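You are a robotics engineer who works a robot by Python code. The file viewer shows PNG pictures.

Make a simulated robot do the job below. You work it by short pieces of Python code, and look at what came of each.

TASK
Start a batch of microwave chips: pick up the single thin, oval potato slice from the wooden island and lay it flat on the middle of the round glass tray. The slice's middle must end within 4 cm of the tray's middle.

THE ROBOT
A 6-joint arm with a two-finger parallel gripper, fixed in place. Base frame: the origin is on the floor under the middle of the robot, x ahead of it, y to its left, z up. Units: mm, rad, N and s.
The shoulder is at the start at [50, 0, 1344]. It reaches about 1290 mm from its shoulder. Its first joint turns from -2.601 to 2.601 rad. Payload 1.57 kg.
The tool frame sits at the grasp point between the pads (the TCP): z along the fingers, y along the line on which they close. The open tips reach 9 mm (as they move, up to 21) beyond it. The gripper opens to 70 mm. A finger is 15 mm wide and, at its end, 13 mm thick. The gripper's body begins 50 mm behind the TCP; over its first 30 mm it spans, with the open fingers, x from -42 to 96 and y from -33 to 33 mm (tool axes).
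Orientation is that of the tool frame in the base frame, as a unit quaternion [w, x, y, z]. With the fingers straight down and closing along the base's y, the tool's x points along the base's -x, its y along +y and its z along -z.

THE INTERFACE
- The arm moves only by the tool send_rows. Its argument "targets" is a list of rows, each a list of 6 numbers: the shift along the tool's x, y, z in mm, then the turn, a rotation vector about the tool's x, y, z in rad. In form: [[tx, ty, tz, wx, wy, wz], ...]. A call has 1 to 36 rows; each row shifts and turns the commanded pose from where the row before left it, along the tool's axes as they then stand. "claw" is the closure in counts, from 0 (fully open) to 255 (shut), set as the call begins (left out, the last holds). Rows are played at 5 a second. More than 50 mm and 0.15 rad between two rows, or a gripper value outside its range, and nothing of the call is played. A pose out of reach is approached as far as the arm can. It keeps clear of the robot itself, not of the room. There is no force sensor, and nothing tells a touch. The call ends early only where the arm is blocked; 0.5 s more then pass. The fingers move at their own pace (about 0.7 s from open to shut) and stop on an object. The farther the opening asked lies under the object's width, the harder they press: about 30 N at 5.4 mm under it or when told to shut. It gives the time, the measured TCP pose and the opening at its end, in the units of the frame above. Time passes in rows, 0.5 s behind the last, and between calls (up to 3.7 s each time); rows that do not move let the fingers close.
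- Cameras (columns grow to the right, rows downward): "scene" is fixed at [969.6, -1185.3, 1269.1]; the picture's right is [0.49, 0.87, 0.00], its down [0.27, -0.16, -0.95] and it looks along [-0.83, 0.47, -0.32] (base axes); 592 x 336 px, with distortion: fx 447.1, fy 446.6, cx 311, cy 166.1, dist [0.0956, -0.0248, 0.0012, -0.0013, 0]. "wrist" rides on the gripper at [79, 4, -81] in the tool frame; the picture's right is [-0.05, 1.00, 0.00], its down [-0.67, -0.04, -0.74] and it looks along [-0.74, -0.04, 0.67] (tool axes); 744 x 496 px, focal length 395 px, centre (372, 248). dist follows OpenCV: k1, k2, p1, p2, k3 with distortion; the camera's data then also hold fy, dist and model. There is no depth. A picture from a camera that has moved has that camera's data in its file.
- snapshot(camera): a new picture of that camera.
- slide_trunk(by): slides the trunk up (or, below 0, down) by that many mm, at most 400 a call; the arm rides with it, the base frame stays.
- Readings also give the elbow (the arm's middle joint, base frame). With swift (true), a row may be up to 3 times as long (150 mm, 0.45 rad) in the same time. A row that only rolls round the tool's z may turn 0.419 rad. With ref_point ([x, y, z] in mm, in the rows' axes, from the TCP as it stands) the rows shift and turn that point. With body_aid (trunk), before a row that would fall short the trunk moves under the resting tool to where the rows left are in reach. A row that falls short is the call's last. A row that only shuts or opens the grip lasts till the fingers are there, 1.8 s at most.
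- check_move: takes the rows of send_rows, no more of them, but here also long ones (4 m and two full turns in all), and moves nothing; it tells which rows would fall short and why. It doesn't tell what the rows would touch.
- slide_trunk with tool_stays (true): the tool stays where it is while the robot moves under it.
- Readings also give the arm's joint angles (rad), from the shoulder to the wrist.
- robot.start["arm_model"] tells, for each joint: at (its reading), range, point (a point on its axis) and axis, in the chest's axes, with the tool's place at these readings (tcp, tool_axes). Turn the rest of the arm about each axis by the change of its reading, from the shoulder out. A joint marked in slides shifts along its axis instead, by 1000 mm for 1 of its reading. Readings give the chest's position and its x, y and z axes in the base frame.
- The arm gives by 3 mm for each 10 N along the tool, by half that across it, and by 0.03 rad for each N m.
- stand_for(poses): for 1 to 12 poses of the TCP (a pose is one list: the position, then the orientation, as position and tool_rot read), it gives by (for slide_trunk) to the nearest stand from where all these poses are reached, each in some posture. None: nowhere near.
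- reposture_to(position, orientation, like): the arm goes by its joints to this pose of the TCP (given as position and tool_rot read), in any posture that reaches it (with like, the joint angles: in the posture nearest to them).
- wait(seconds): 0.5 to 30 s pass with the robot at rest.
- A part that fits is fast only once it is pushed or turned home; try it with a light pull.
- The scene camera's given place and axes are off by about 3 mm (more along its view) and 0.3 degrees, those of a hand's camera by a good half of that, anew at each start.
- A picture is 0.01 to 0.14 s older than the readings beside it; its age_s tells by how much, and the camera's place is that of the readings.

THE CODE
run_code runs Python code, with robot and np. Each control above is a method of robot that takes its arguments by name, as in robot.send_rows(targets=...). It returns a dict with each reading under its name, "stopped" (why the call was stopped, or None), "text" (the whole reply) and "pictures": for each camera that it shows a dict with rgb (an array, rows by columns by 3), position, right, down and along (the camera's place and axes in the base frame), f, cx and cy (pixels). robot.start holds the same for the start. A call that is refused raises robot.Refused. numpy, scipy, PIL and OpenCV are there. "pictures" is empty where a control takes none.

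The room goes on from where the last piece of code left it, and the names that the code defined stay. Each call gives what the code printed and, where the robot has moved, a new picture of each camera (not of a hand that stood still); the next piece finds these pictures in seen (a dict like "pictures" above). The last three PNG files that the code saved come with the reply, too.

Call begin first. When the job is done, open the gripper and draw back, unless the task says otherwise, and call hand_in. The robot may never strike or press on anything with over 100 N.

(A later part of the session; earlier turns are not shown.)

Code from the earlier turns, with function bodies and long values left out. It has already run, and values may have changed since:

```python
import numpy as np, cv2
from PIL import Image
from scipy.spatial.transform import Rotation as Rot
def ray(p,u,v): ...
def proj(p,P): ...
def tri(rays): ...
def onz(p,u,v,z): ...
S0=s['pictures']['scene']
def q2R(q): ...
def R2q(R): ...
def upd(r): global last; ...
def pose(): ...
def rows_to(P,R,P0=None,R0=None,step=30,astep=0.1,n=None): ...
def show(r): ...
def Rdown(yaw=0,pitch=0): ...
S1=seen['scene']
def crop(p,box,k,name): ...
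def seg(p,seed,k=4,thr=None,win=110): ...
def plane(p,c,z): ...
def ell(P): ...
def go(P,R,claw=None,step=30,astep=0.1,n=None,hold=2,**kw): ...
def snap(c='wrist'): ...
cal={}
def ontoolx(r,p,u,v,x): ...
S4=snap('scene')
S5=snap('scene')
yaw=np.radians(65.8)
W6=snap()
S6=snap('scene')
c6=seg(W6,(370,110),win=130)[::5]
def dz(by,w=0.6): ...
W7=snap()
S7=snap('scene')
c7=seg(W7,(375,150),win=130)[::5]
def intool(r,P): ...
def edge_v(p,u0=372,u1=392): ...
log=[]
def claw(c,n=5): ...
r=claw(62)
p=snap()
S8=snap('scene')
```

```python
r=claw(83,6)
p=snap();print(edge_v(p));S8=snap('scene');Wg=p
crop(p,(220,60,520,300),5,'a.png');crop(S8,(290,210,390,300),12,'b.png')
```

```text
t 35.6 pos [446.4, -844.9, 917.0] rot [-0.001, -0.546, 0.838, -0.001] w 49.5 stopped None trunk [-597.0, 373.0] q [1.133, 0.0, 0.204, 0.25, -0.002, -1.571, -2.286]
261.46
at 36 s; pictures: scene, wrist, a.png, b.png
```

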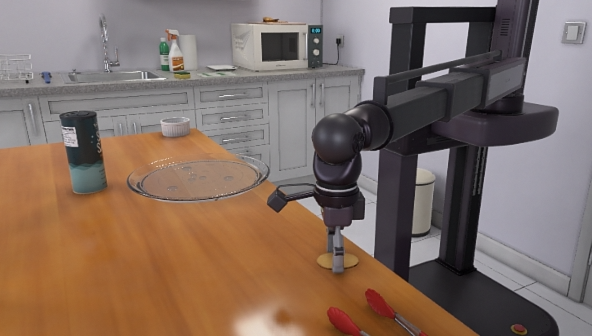

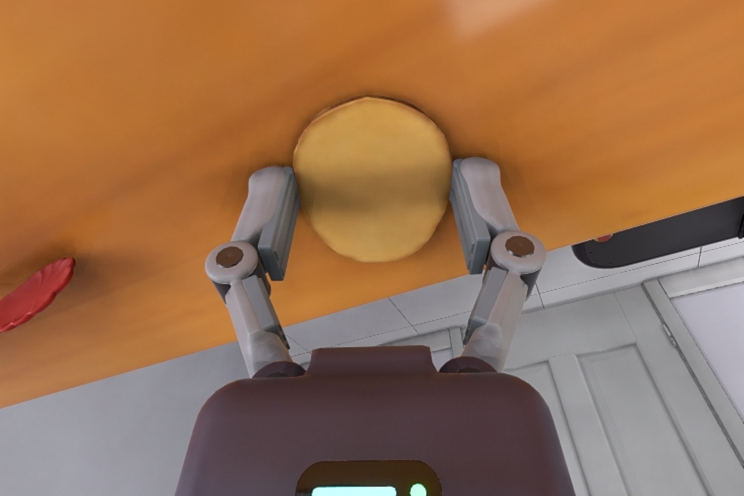

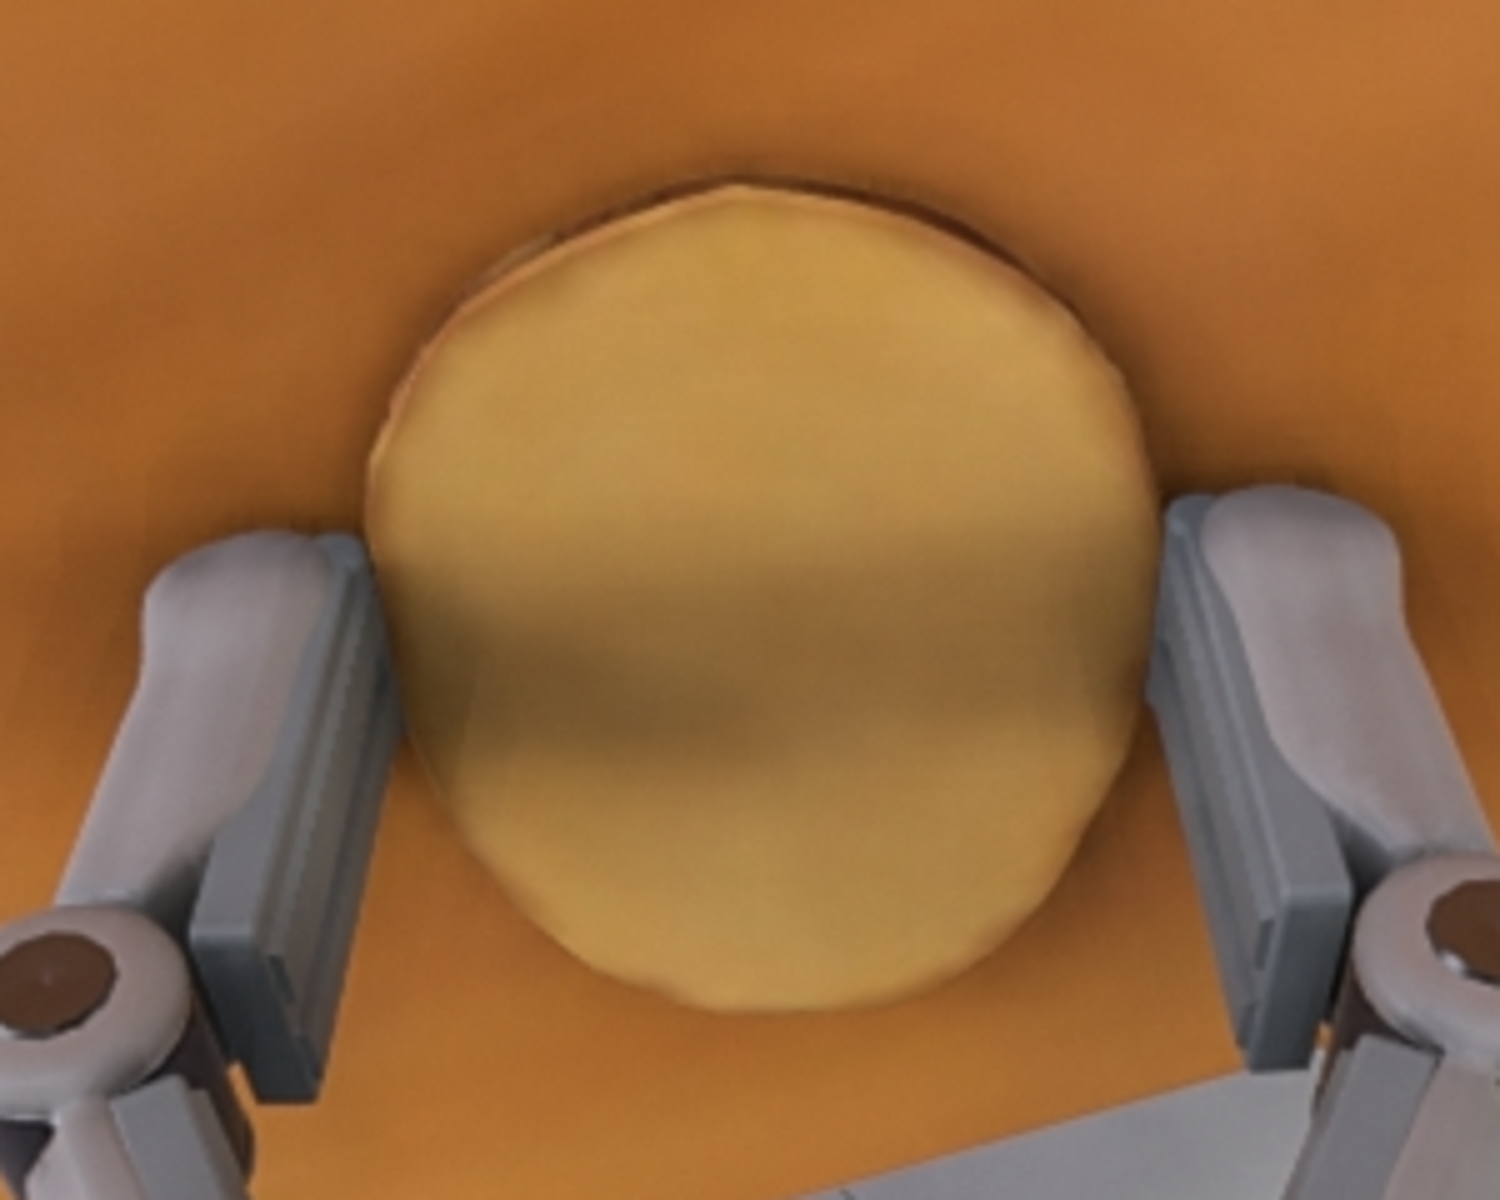

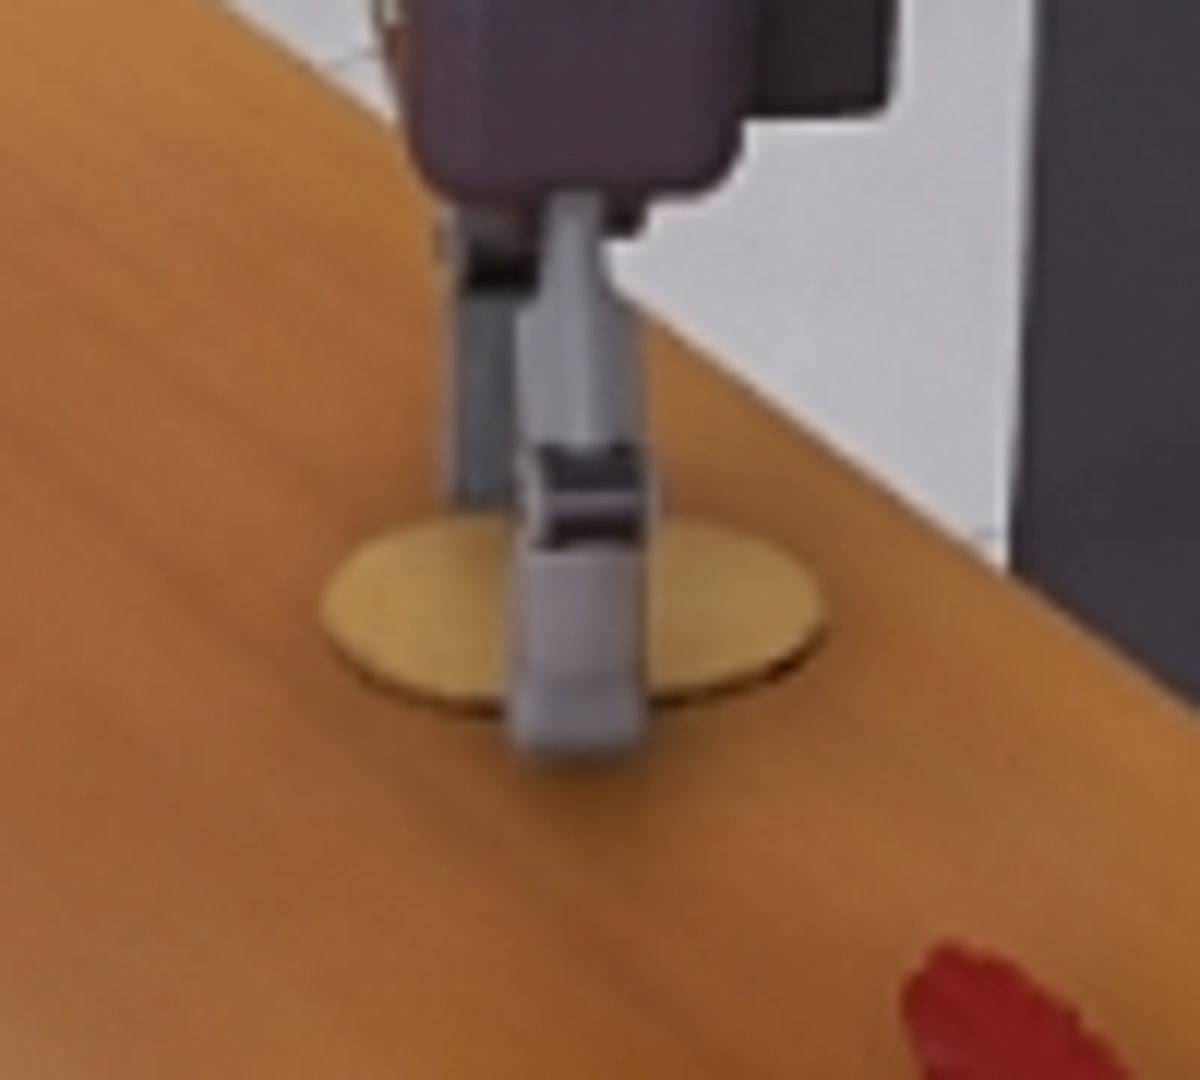

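```python
r=dz(3);p=snap();print(edge_v(p))
r=dz(7);p=snap();print(edge_v(p));S8=snap('scene')
crop(p,(220,60,520,300),5,'a.png');crop(S8,(290,210,390,300),12,'b.png')
```

```text
by 3 pos [447.0, -845.4, 917.5] rot [0.0, -0.546, 0.838, 0.0] w 49.5 chest [0.2, -0.2, 1104.1] d 186.6 tr [-600.0, 370.0]
261.53
by 7 pos [446.7, -845.4, 924.9] rot [0.0, -0.546, 0.838, 0.0] w 49.5 chest [-0.2, -1.1, 1111.9] d 187.0 tr [-607.0, 363.0]
261.41
at 38 s; pictures: scene, wrist, a.png, b.png
```

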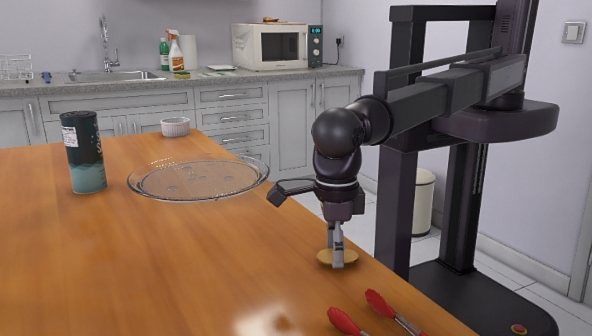

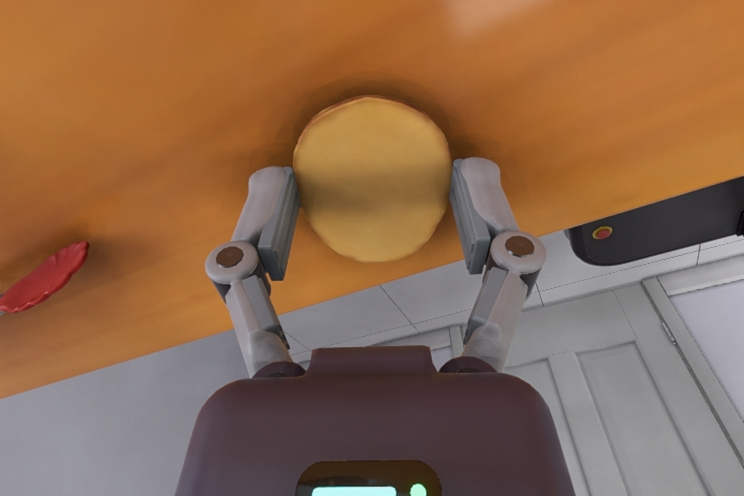

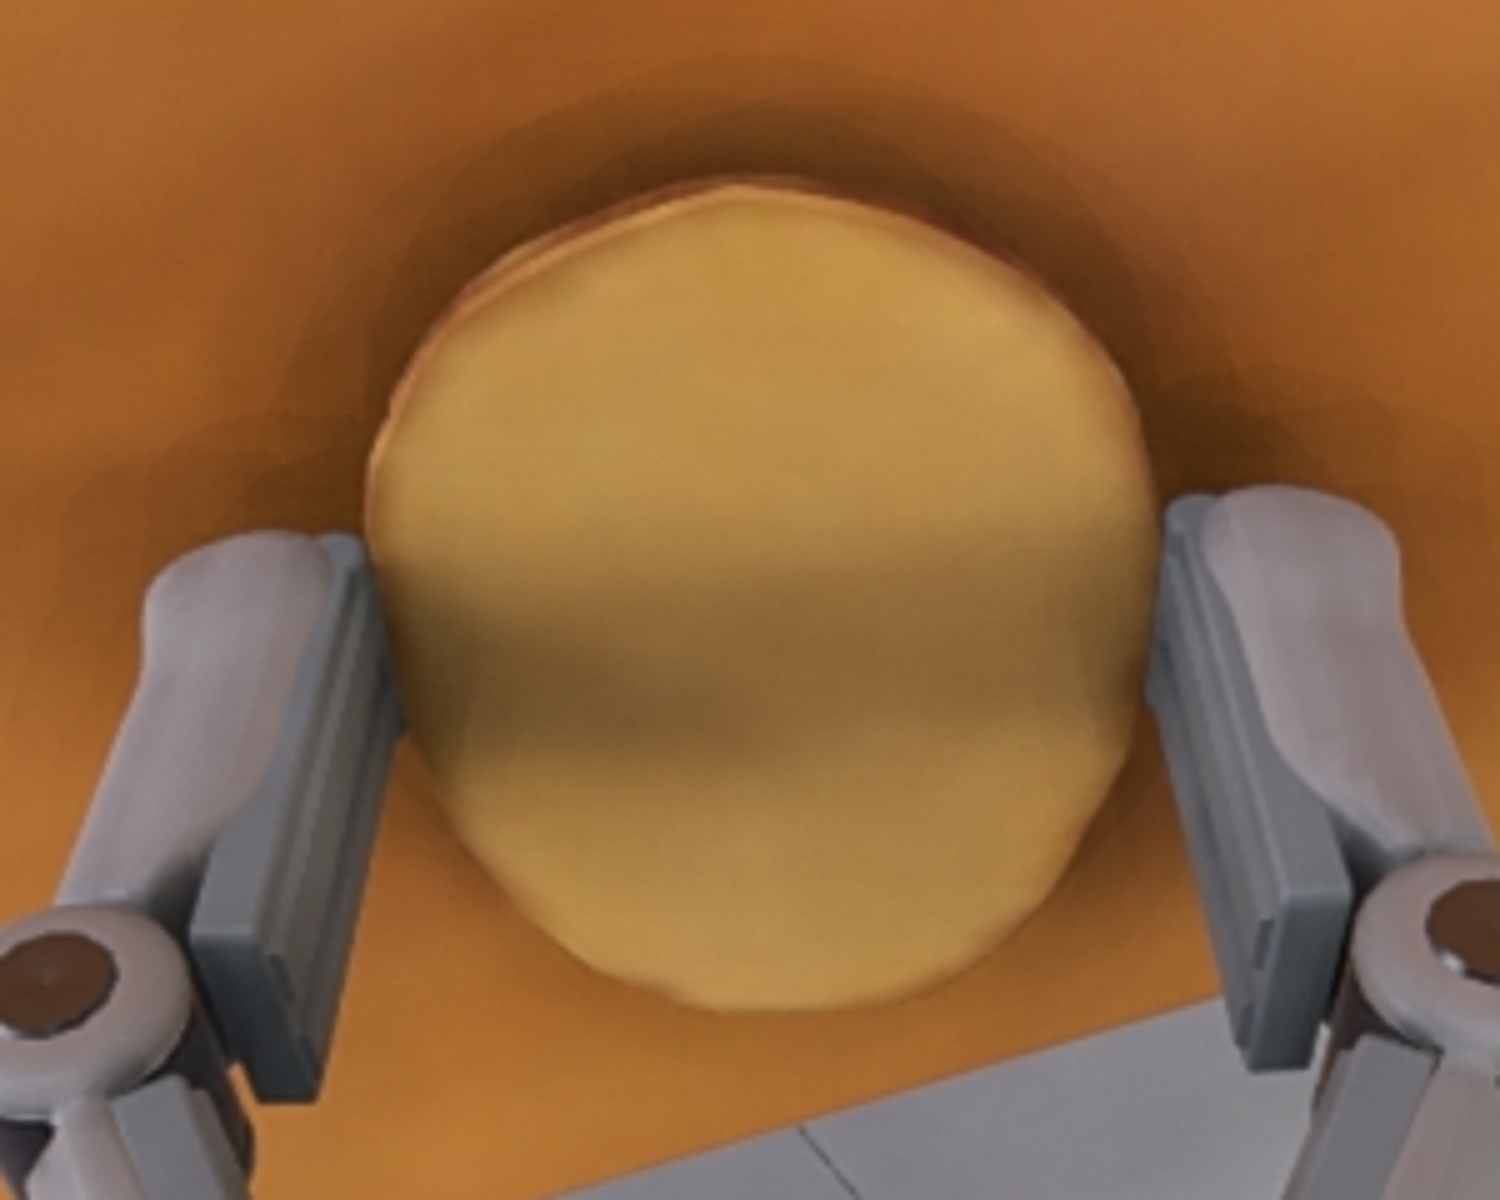

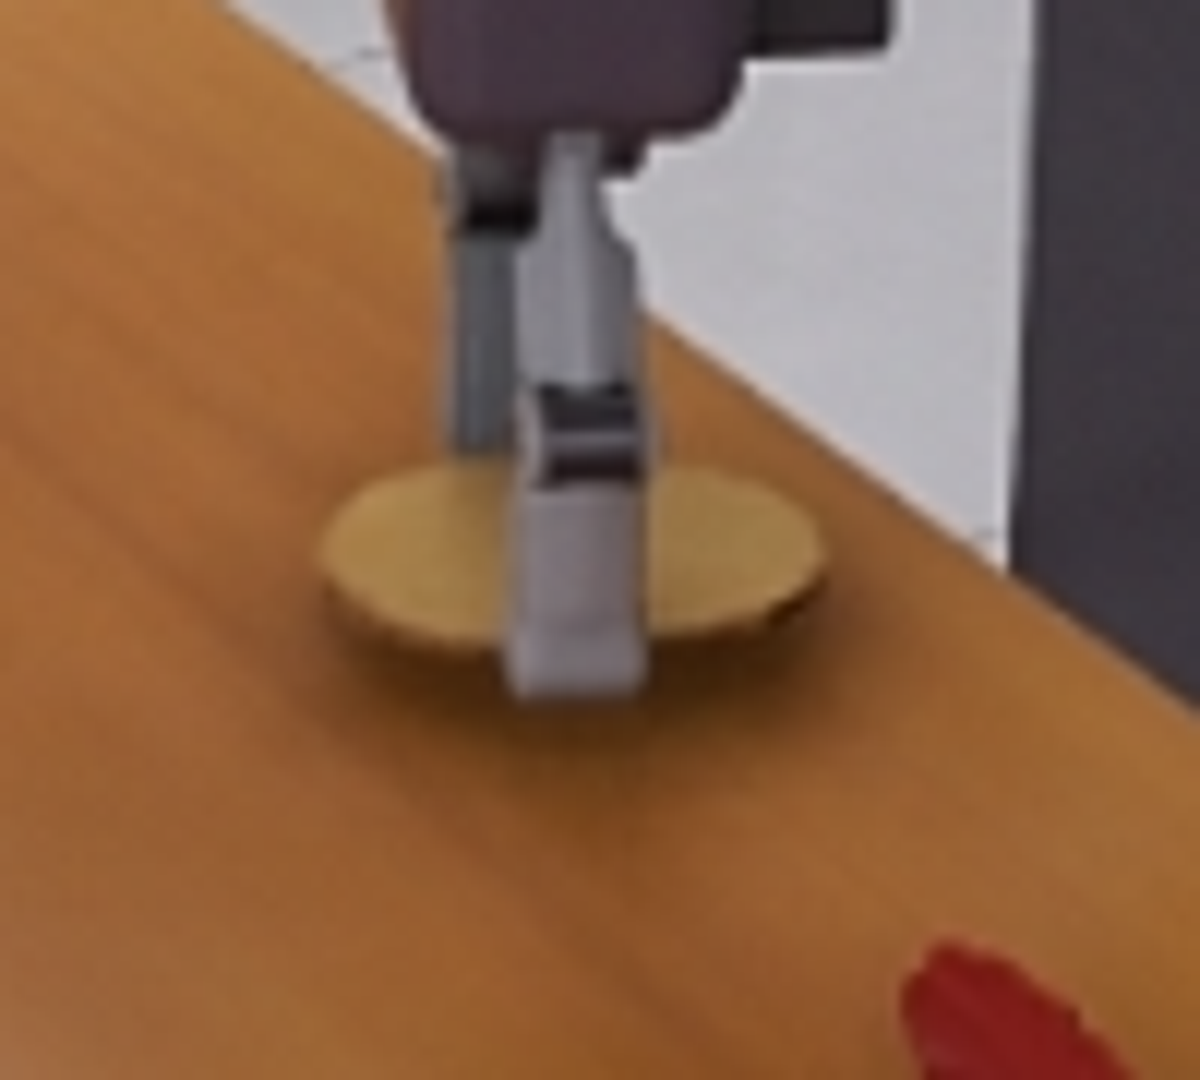

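```python
acc=np.mean([x['rgb'].astype(float) for x in (S0,S1,S4,S5,S6,S7,cal[0][2],cal[45][2],cal[80][2])],0)
Savg=dict(S0);Savg['rgb']=acc.astype(np.uint8)
crop(S0,(115,140,285,215),11,'a.png')
```

```text
at 38 s; pictures: a.png
```

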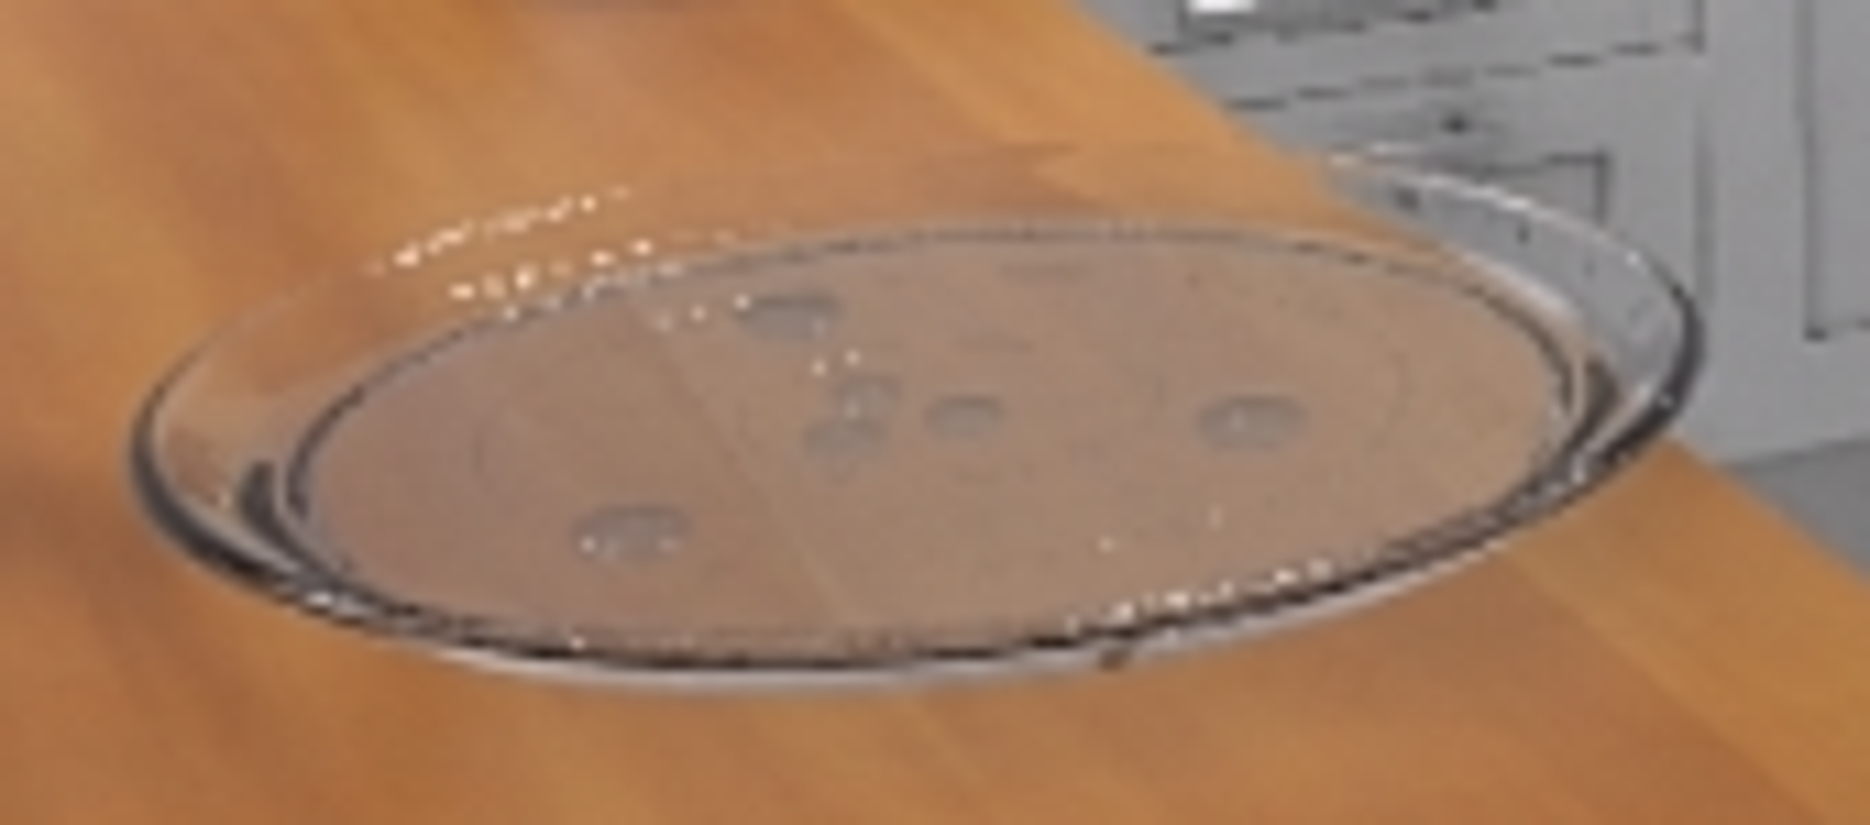

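```python
def cp(x,y): return (115+x/11-.5,140+y/11-.5)
feet=[onz(S0,*cp(*q),902) for q in [(787,313),(632,533),(1252,421)]]
lugs=[onz(S0,*cp(*q),902) for q in [(868,398),(845,440),(965,415)]]
print(np.round(feet),np.mean(feet,0),np.round(lugs),np.mean(lugs,0))
rim=[(140,460),(175,375),(400,262),(590,203),(1100,147),(1390,160),(1520,203),(1630,258),(1692,335),(1660,410),(1560,480),(1320,570),(1120,612),(580,643),(320,598),(200,545)]
def circ(P):
    A=np.c_[2*P[:,0],2*P[:,1],np.ones(len(P))];b=(P[:,:2]**2).sum(1)
    x=np.linalg.lstsq(A,b,rcond=None)[0];r=np.sqrt(x[2]+x[0]**2+x[1]**2)
    return np.round([x[0],x[1],r,np.std(np.linalg.norm(P[:,:2]-x[:2],axis=1))],1)
for z in (910,915,920,925,930):
    print(z,circ(np.array([onz(S0,*cp(*q),z) for q in rim])))
print(robot.check_move(targets=rows_to([-50,-918,pose()[0][2]],Rdown(yaw),step=30))['text'])
```

```text
[[-137. -924.  902.]
 [ -11. -988.  902.]
 [ -13. -856.  902.]] [ -53.69686674 -922.82377637  902.        ] [[ -69. -924.  902.]
 [ -45. -936.  902.]
 [ -48. -909.  902.]] [ -53.9509417  -923.03143215  902.        ]
910 [ -62.7 -907.5  163.4    2.4]
915 [ -48.3 -911.4  161.1    2.4]
920 [ -33.9 -915.2  158.9    2.3]
925 [ -19.6 -919.1  156.6    2.3]
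930 [  -5.2 -923.   154.3    2.3]
every row is in reach
at 38 s; pictures: scene, wrist
```

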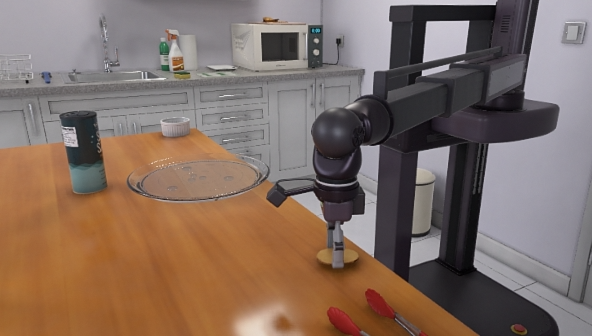

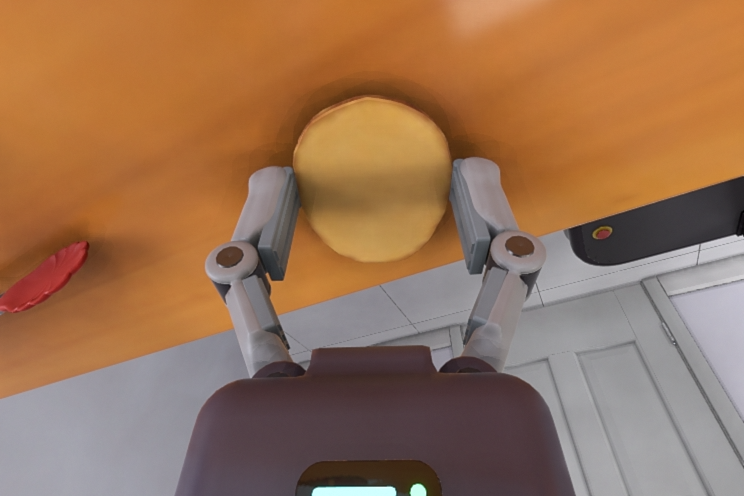

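```python
def smooth(P,R,n,hold=2):
    P0,R0=pose();P=np.array(P,float);P[2]=P0[2]
    rv=Rot.from_matrix(R0.T@R).as_rotvec()
    u=(1-np.cos(np.linspace(0,np.pi,n+1)))/2;du=np.diff(u)
    rows=[];Rc=R0.copy()
    for d in du:
        t=Rc.T@((P-P0)*d);rows.append([*map(float,t),*map(float,rv*d)]);Rc=Rc@Rot.from_rotvec(rv*d).as_matrix()
    r=upd(robot.send_rows(targets=rows+[[0.]*6]*hold));show(r)
    if 'out of reach' in r['text'] or r['stopped']: print(r['text'])
    return r
dz(20);dz(25)
p=snap();print(edge_v(p))
r=smooth([120,-900,0],Rdown(np.radians(45)),30)
Wa=snap();print(edge_v(Wa))
```

```text
by 20 pos [445.7, -845.3, 946.0] rot [0.0, -0.546, 0.838, 0.0] w 49.5 chest [-0.7, -0.2, 1131.7] d 185.7 tr [-627.0, 343.0]
by 25 pos [446.9, -844.9, 969.7] rot [0.0, -0.546, 0.838, 0.0] w 49.5 chest [0.2, 0.3, 1155.7] d 186.0 tr [-652.0, 318.0]
254.54
t 47.6 pos [119.9, -897.7, 970.7] rot [0.0, -0.383, 0.924, -0.002] w 49.5 stopped None trunk [-652.0, 318.0] q [1.494, 0.0, 0.188, 0.23, 0.002, -1.567, -2.278]
260.74
at 48 s; pictures: scene, wrist
```

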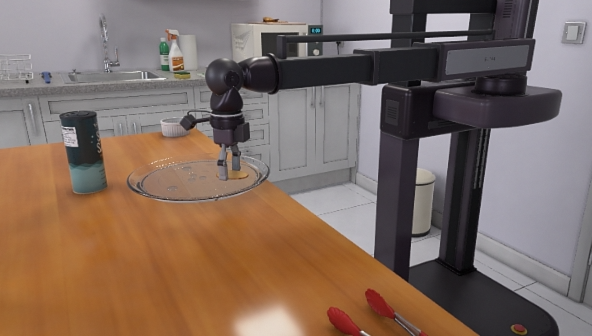

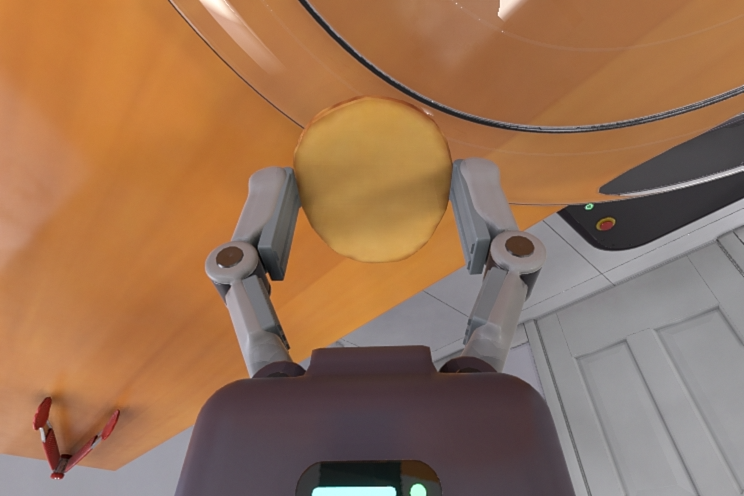

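```python
r=smooth([-75,-935,0],Rdown(np.radians(35)),20)
Wb=snap();Sb=snap('scene');print(edge_v(Wb))
Image.fromarray(Wb['rgb']).resize((1488,992),Image.BICUBIC).save('a.png')
Image.fromarray(Wa['rgb']).resize((1488,992),Image.BICUBIC).save('b.png')
```

```text
t 52.1 pos [-75.9, -935.3, 970.9] rot [0.001, -0.298, 0.954, 0.004] w 49.5 stopped None trunk [-652.0, 318.0] q [1.703, 0.0, 0.213, 0.253, -0.002, -1.58, -2.309]
281.88
at 52 s; pictures: scene, wrist, a.png, b.png
```

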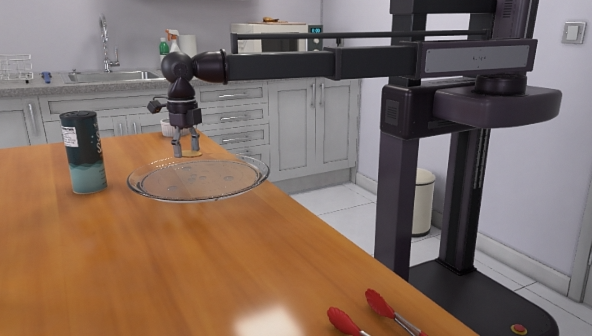

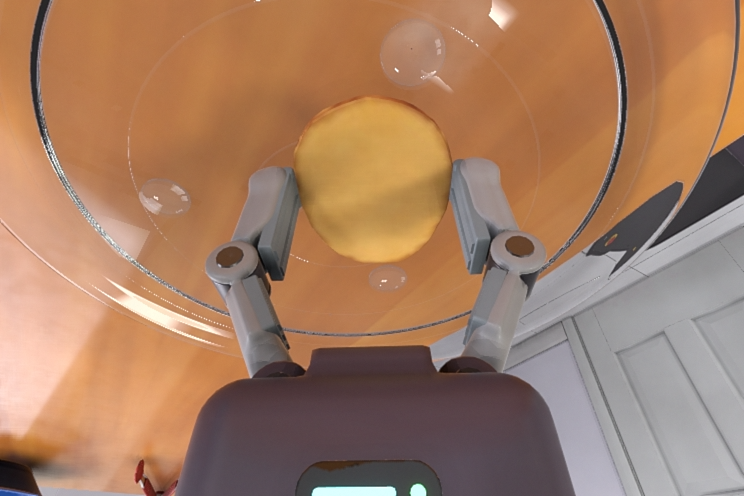

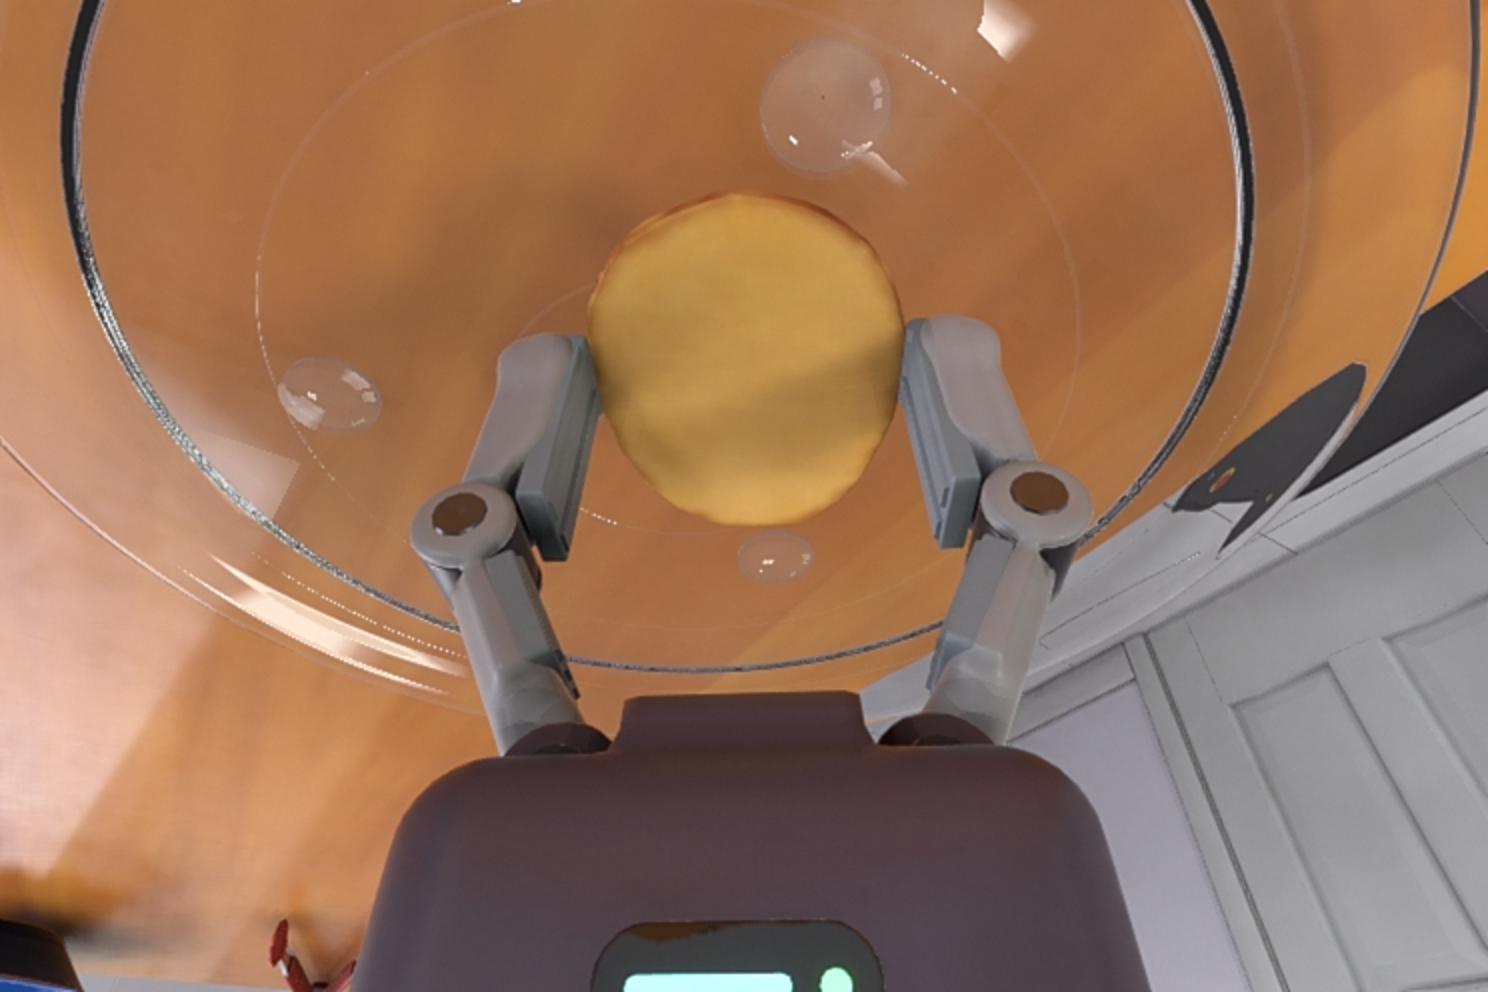

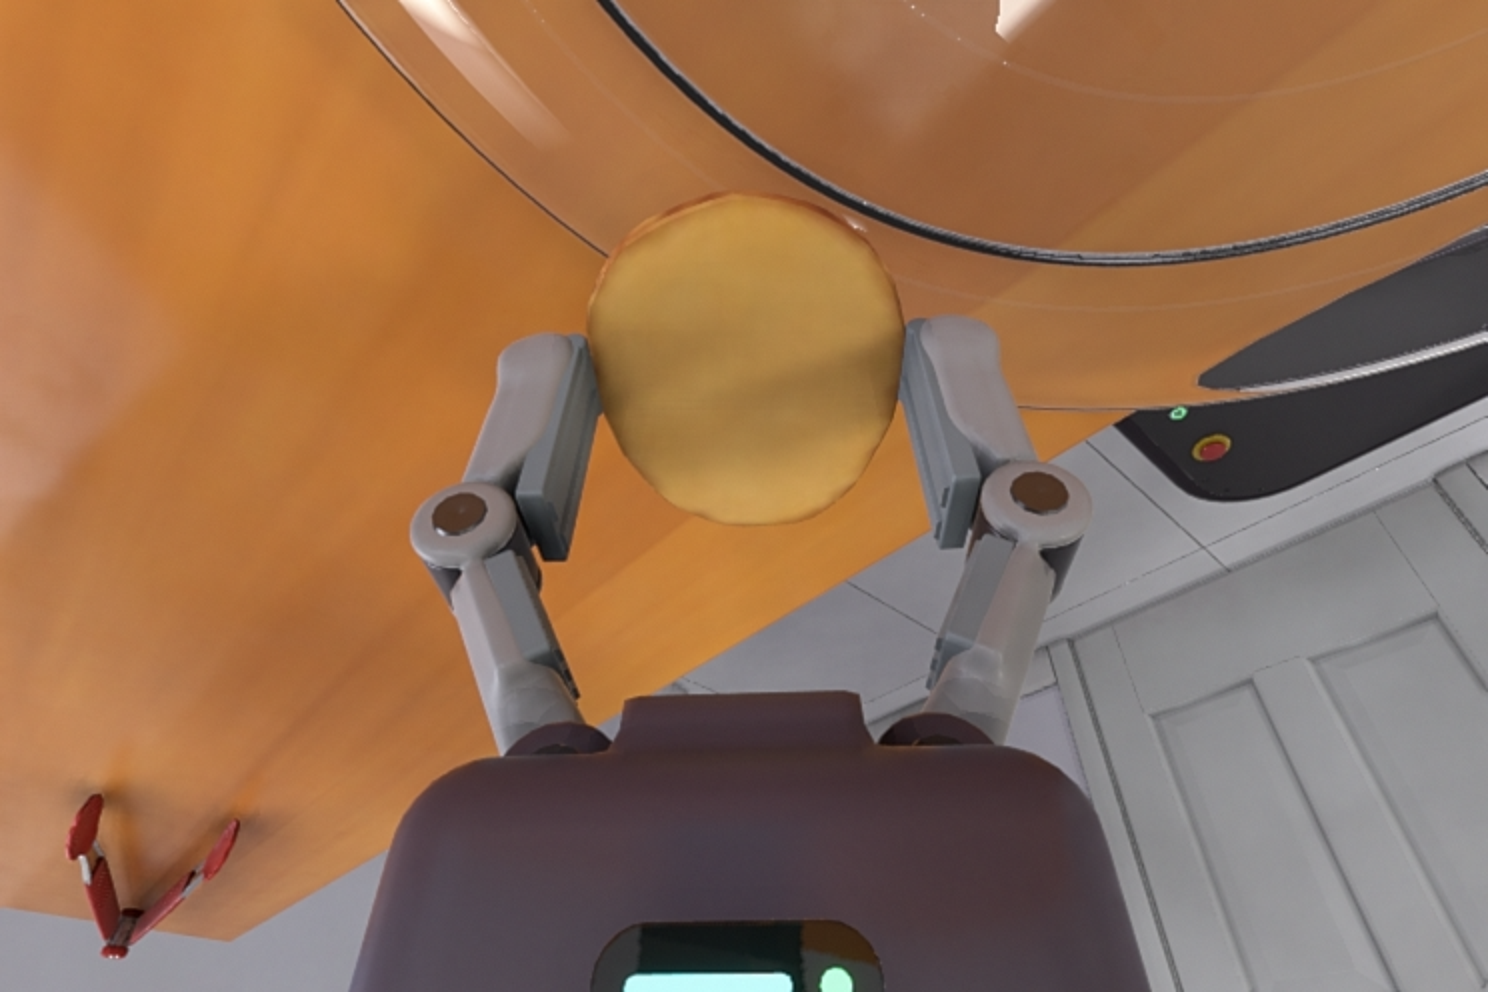

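```python
h=lambda L:[(x/2-.25,y/2-.25) for x,y in L]
ringB=h([(88,5),(70,130),(78,220),(118,345),(190,450),(280,535),(400,603),(600,664),(700,669),(850,652),(930,628),(1130,495),(1205,385),(1243,230),(1232,90),(1200,5)])
ringA=h([(608,5),(680,85),(780,160),(900,222),(1000,250),(1100,260),(1250,247),(1400,212),(1480,181)])
rimB=h([(3,441),(100,530),(230,618),(400,695),(1475,5),(1470,140),(1435,280),(1380,385)])
rimA=h([(340,3),(420,95),(520,188),(600,252),(1030,407),(1120,408),(1250,396),(1400,365)])
thinB=h([(367,73),(280,180),(257,300),(295,430),(350,505),(516,2),(910,56),(955,91),(1040,185),(1080,320),(1060,425)])
for z in (900,904,908,912,916,920,924):
    print(z,'ring',circ(plane(Wb,ringB,z)),circ(plane(Wa,ringA,z)),circ(np.r_[plane(Wb,ringB,z),plane(Wa,ringA,z)]),'rim',circ(np.r_[plane(Wb,rimB,z),plane(Wa,rimA,z)]),'thin',circ(plane(Wb,thinB,z)))
fw=h([(825,104),(330,395),(776,558)])
for a,b in zip(fw,[(787,313),(632,533),(1252,421)]):
    print(tri([ray(Wb,*a),ray(S0,*cp(*b))]),onz(Wb,*a,902))
```

```text
900 ring [-1.850e+01 -9.186e+02  1.320e+02  5.000e-01] [-2.390e+01 -9.209e+02  1.329e+02  2.000e-01] [ -20.3 -919.6  131.3    1.7] rim [ -18.9 -923.   174.8    7.5] thin [-1.410e+01 -9.165e+02  1.006e+02  5.000e-01]
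904 ring [-2.180e+01 -9.202e+02  1.285e+02  4.000e-01] [-2.170e+01 -9.217e+02  1.294e+02  2.000e-01] [-2.160e+01 -9.203e+02  1.286e+02  5.000e-01] rim [ -19.6 -922.4  170.9    5.7] thin [-1.750e+01 -9.181e+02  9.790e+01  4.000e-01]
908 ring [-2.510e+01 -9.217e+02  1.250e+02  4.000e-01] [-1.950e+01 -9.225e+02  1.259e+02  2.000e-01] [ -22.8 -920.9  125.8    2. ] rim [ -20.3 -921.8  167.     4. ] thin [-2.100e+01 -9.197e+02  9.520e+01  4.000e-01]
912 ring [-2.850e+01 -9.233e+02  1.215e+02  4.000e-01] [-1.730e+01 -9.233e+02  1.223e+02  2.000e-01] [ -23.8 -921.5  123.1    3.8] rim [ -20.9 -921.1  163.1    2.4] thin [-2.440e+01 -9.214e+02  9.260e+01  4.000e-01]
916 ring [-3.180e+01 -9.249e+02  1.180e+02  4.000e-01] [-1.510e+01 -9.241e+02  1.188e+02  2.000e-01] [ -24.7 -922.1  120.4    5.6] rim [ -21.4 -920.4  159.3    1. ] thin [-2.78e+01 -9.23e+02  8.99e+01  4.00e-01]
920 ring [-3.510e+01 -9.264e+02  1.145e+02  4.000e-01] [-1.290e+01 -9.249e+02  1.153e+02  2.000e-01] [ -25.4 -922.6  117.7    7.4] rim [ -21.8 -919.6  155.5    1.3] thin [-3.130e+01 -9.246e+02  8.720e+01  4.000e-01]
924 ring [-3.84e+01 -9.28e+02  1.11e+02  4.00e-01] [-1.070e+01 -9.258e+02  1.117e+02  2.000e-01] [ -26.  -923.1  115.     9.3] rim [ -22.2 -918.8  151.8    2.8] thin [-3.470e+01 -9.262e+02  8.460e+01  4.000e-01]
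(array([-103.61976547, -933.62955049,  912.53914948]), [1.9460221990075643, 1.9460221990074105]) [-100.98817199 -932.46686806  902.        ]
(array([  10.50619337, -993.86365817,  910.08872239]), [1.0886121256737318, 1.0886121256738466]) [  19.09364671 -995.93119524  902.        ]
(array([  11.87354744, -866.89665268,  909.44175582]), [3.0020014956712755, 3.00200149567133]) [  17.83920028 -865.03900085  902.        ]
at 52 s; pictures: none, as the robot has not moved
```

```python
r=smooth([-22.5,-922.5,0],Rdown(np.radians(35)),12,hold=3)
dz(-22);r=dz(-12)
Wc=snap();Sc=snap('scene')
Image.fromarray(Wc['rgb']).resize((1488,992),Image.BICUBIC).save('a.png')
crop(Sc,(115,110,285,215),10,'b.png')
```

```text
t 55.2 pos [-22.7, -922.8, 968.8] rot [0.001, -0.301, 0.954, 0.0] w 49.5 stopped None trunk [-652.0, 318.0] q [1.649, 0.0, 0.202, 0.241, 0.0, -1.569, -2.26]
by -22 pos [-22.2, -922.3, 948.2] rot [0.0, -0.301, 0.954, -0.001] w 49.5 chest [0.2, -1.0, 1135.4] d 187.2 tr [-630.0, 340.0]
by -12 pos [-21.3, -921.5, 935.4] rot [0.0, -0.301, 0.954, -0.001] w 49.5 chest [-0.1, 0.1, 1122.6] d 187.2 tr [-618.0, 352.0]
at 58 s; pictures: scene, wrist, a.png, b.png
```

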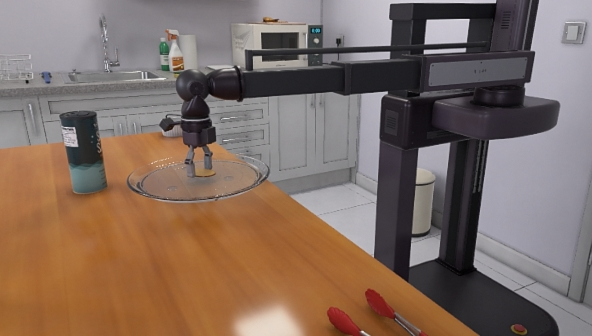

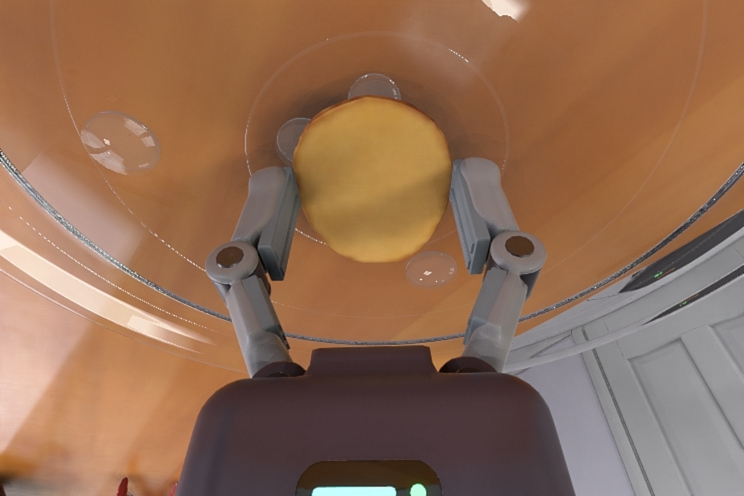

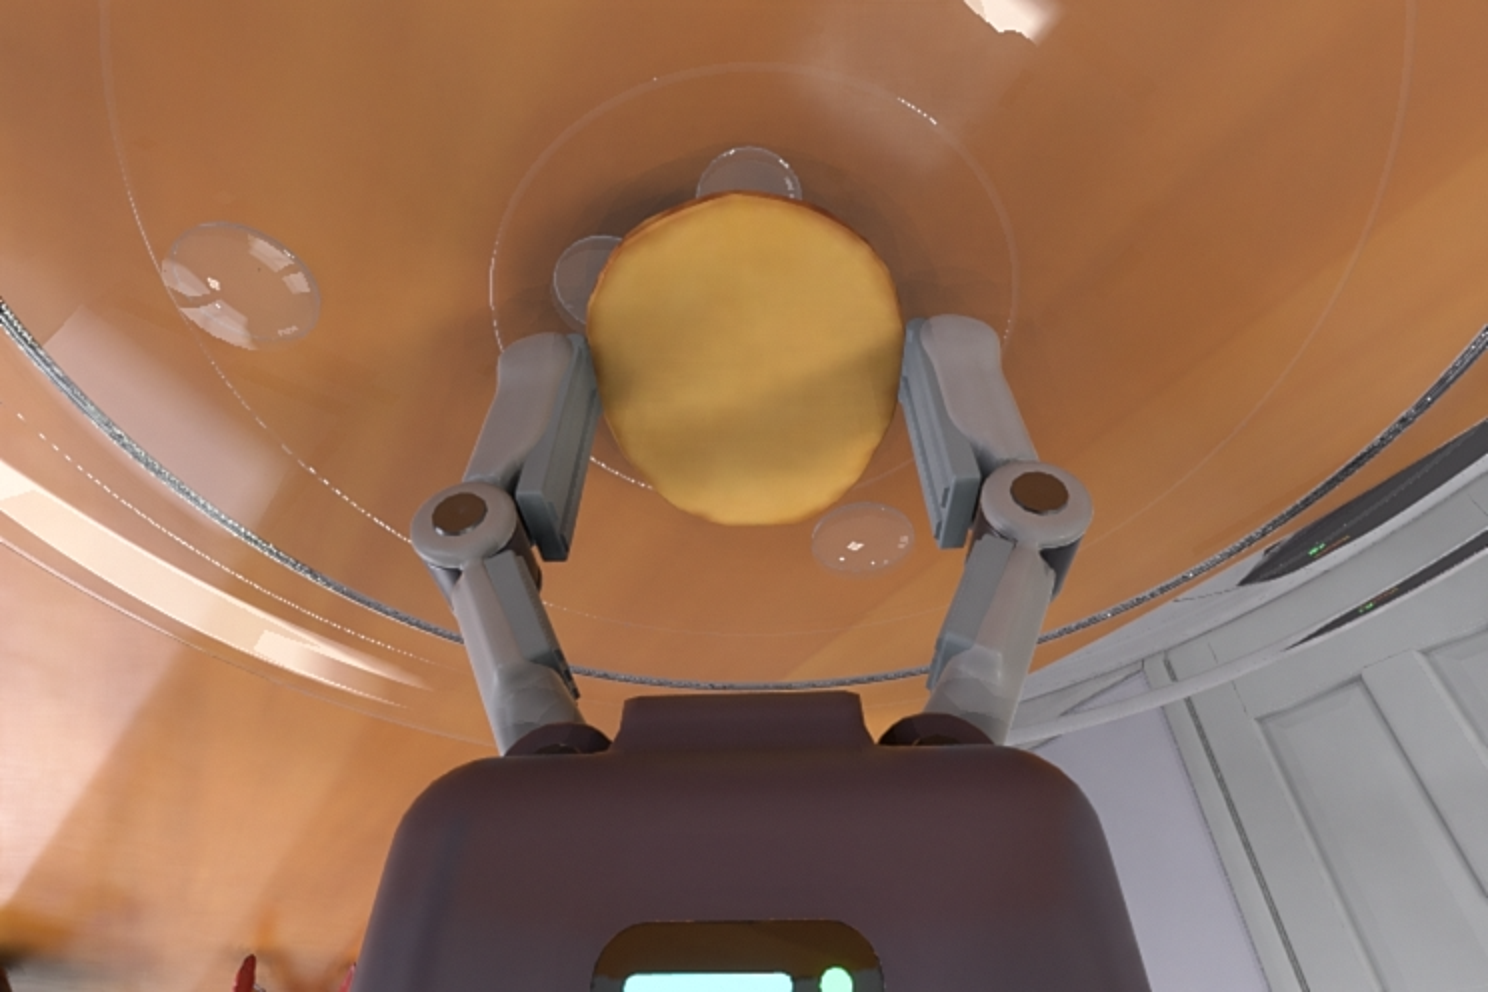

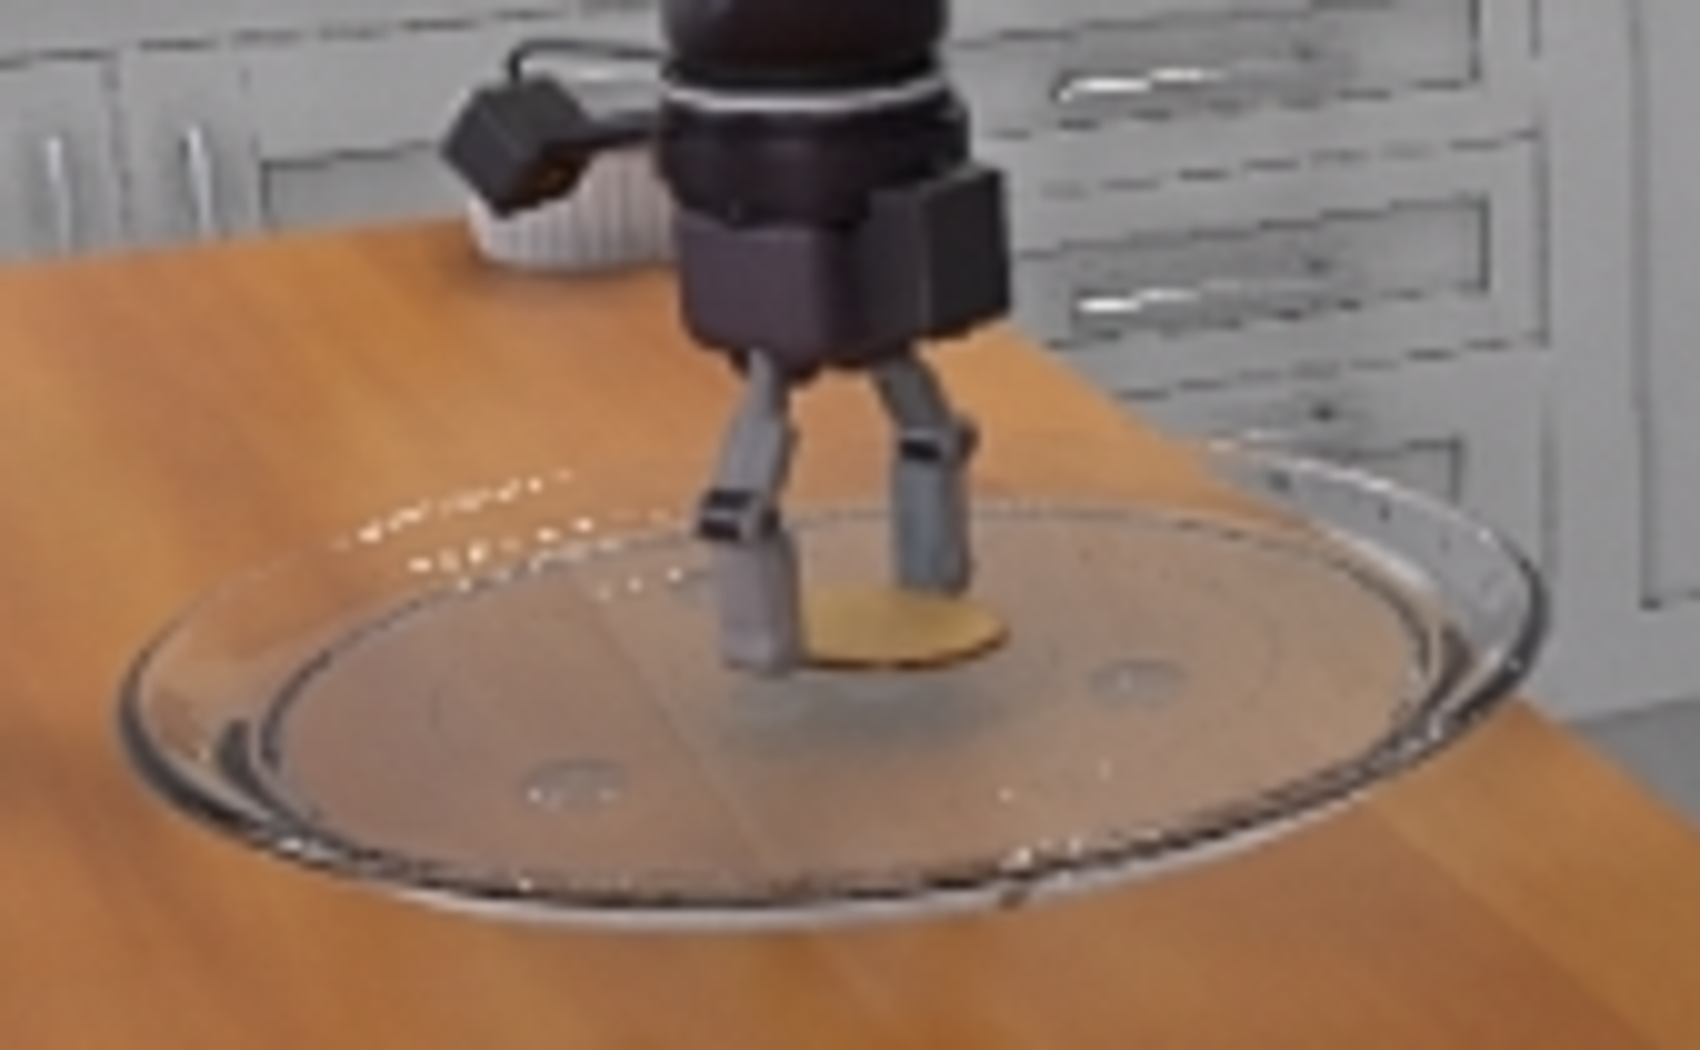

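```python
def ring_v(p,guess):
    g=p['rgb'][:,300:312].astype(float).mean(1)
    f=g[:,0]-g[:,2]
    a=int(guess-14);b=int(guess+14)
    seg_=f[a:b];w=(np.median(seg_)-seg_-8).clip(0)
    return round(float((w*np.arange(a,b)).sum()/w.sum()),2)
def ringv2(p):
    # dark ring at left of picture
    g=p['rgb'][120:345,90:110].astype(float).mean(1)
    f=g[:,0];w=(cv2.blur(f[:,None],(1,31))[:,0]-f-12).clip(0)
    i=np.argmax(w);ww=w[i-7:i+8]
    return round(float((ww*np.arange(i-7,i+8)).sum()/ww.sum())+120,2)
v0=ringv2(Wc);print(v0)
lg=[]
for by in (-4,-3,-2,-2,-1.5):
    r=dz(by);p=snap();v=ringv2(p);lg.append((r,p));print('   ring',v,'per mm',round((v-v0)/-by,2),'slice',edge_v(p))
    rate=(v-v0)/-by;v0=v
    if rate<1.0 or abs(r['grip_width']-49.5)>0.25: break
Sc=snap('scene')
Image.fromarray(p['rgb']).resize((1488,992),Image.BICUBIC).save('a.png')
crop(Sc,(160,140,240,200),16,'b.png')
```

```text
320.66
by -4 pos [-21.4, -923.6, 932.6] rot [0.0, -0.301, 0.954, -0.001] w 49.5 chest [-0.4, 0.7, 1118.6] d 186.0 tr [-614.0, 356.0]
   ring 156.22 per mm -41.11 slice 260.77
at 59 s; pictures: scene, wrist, a.png, b.png
```

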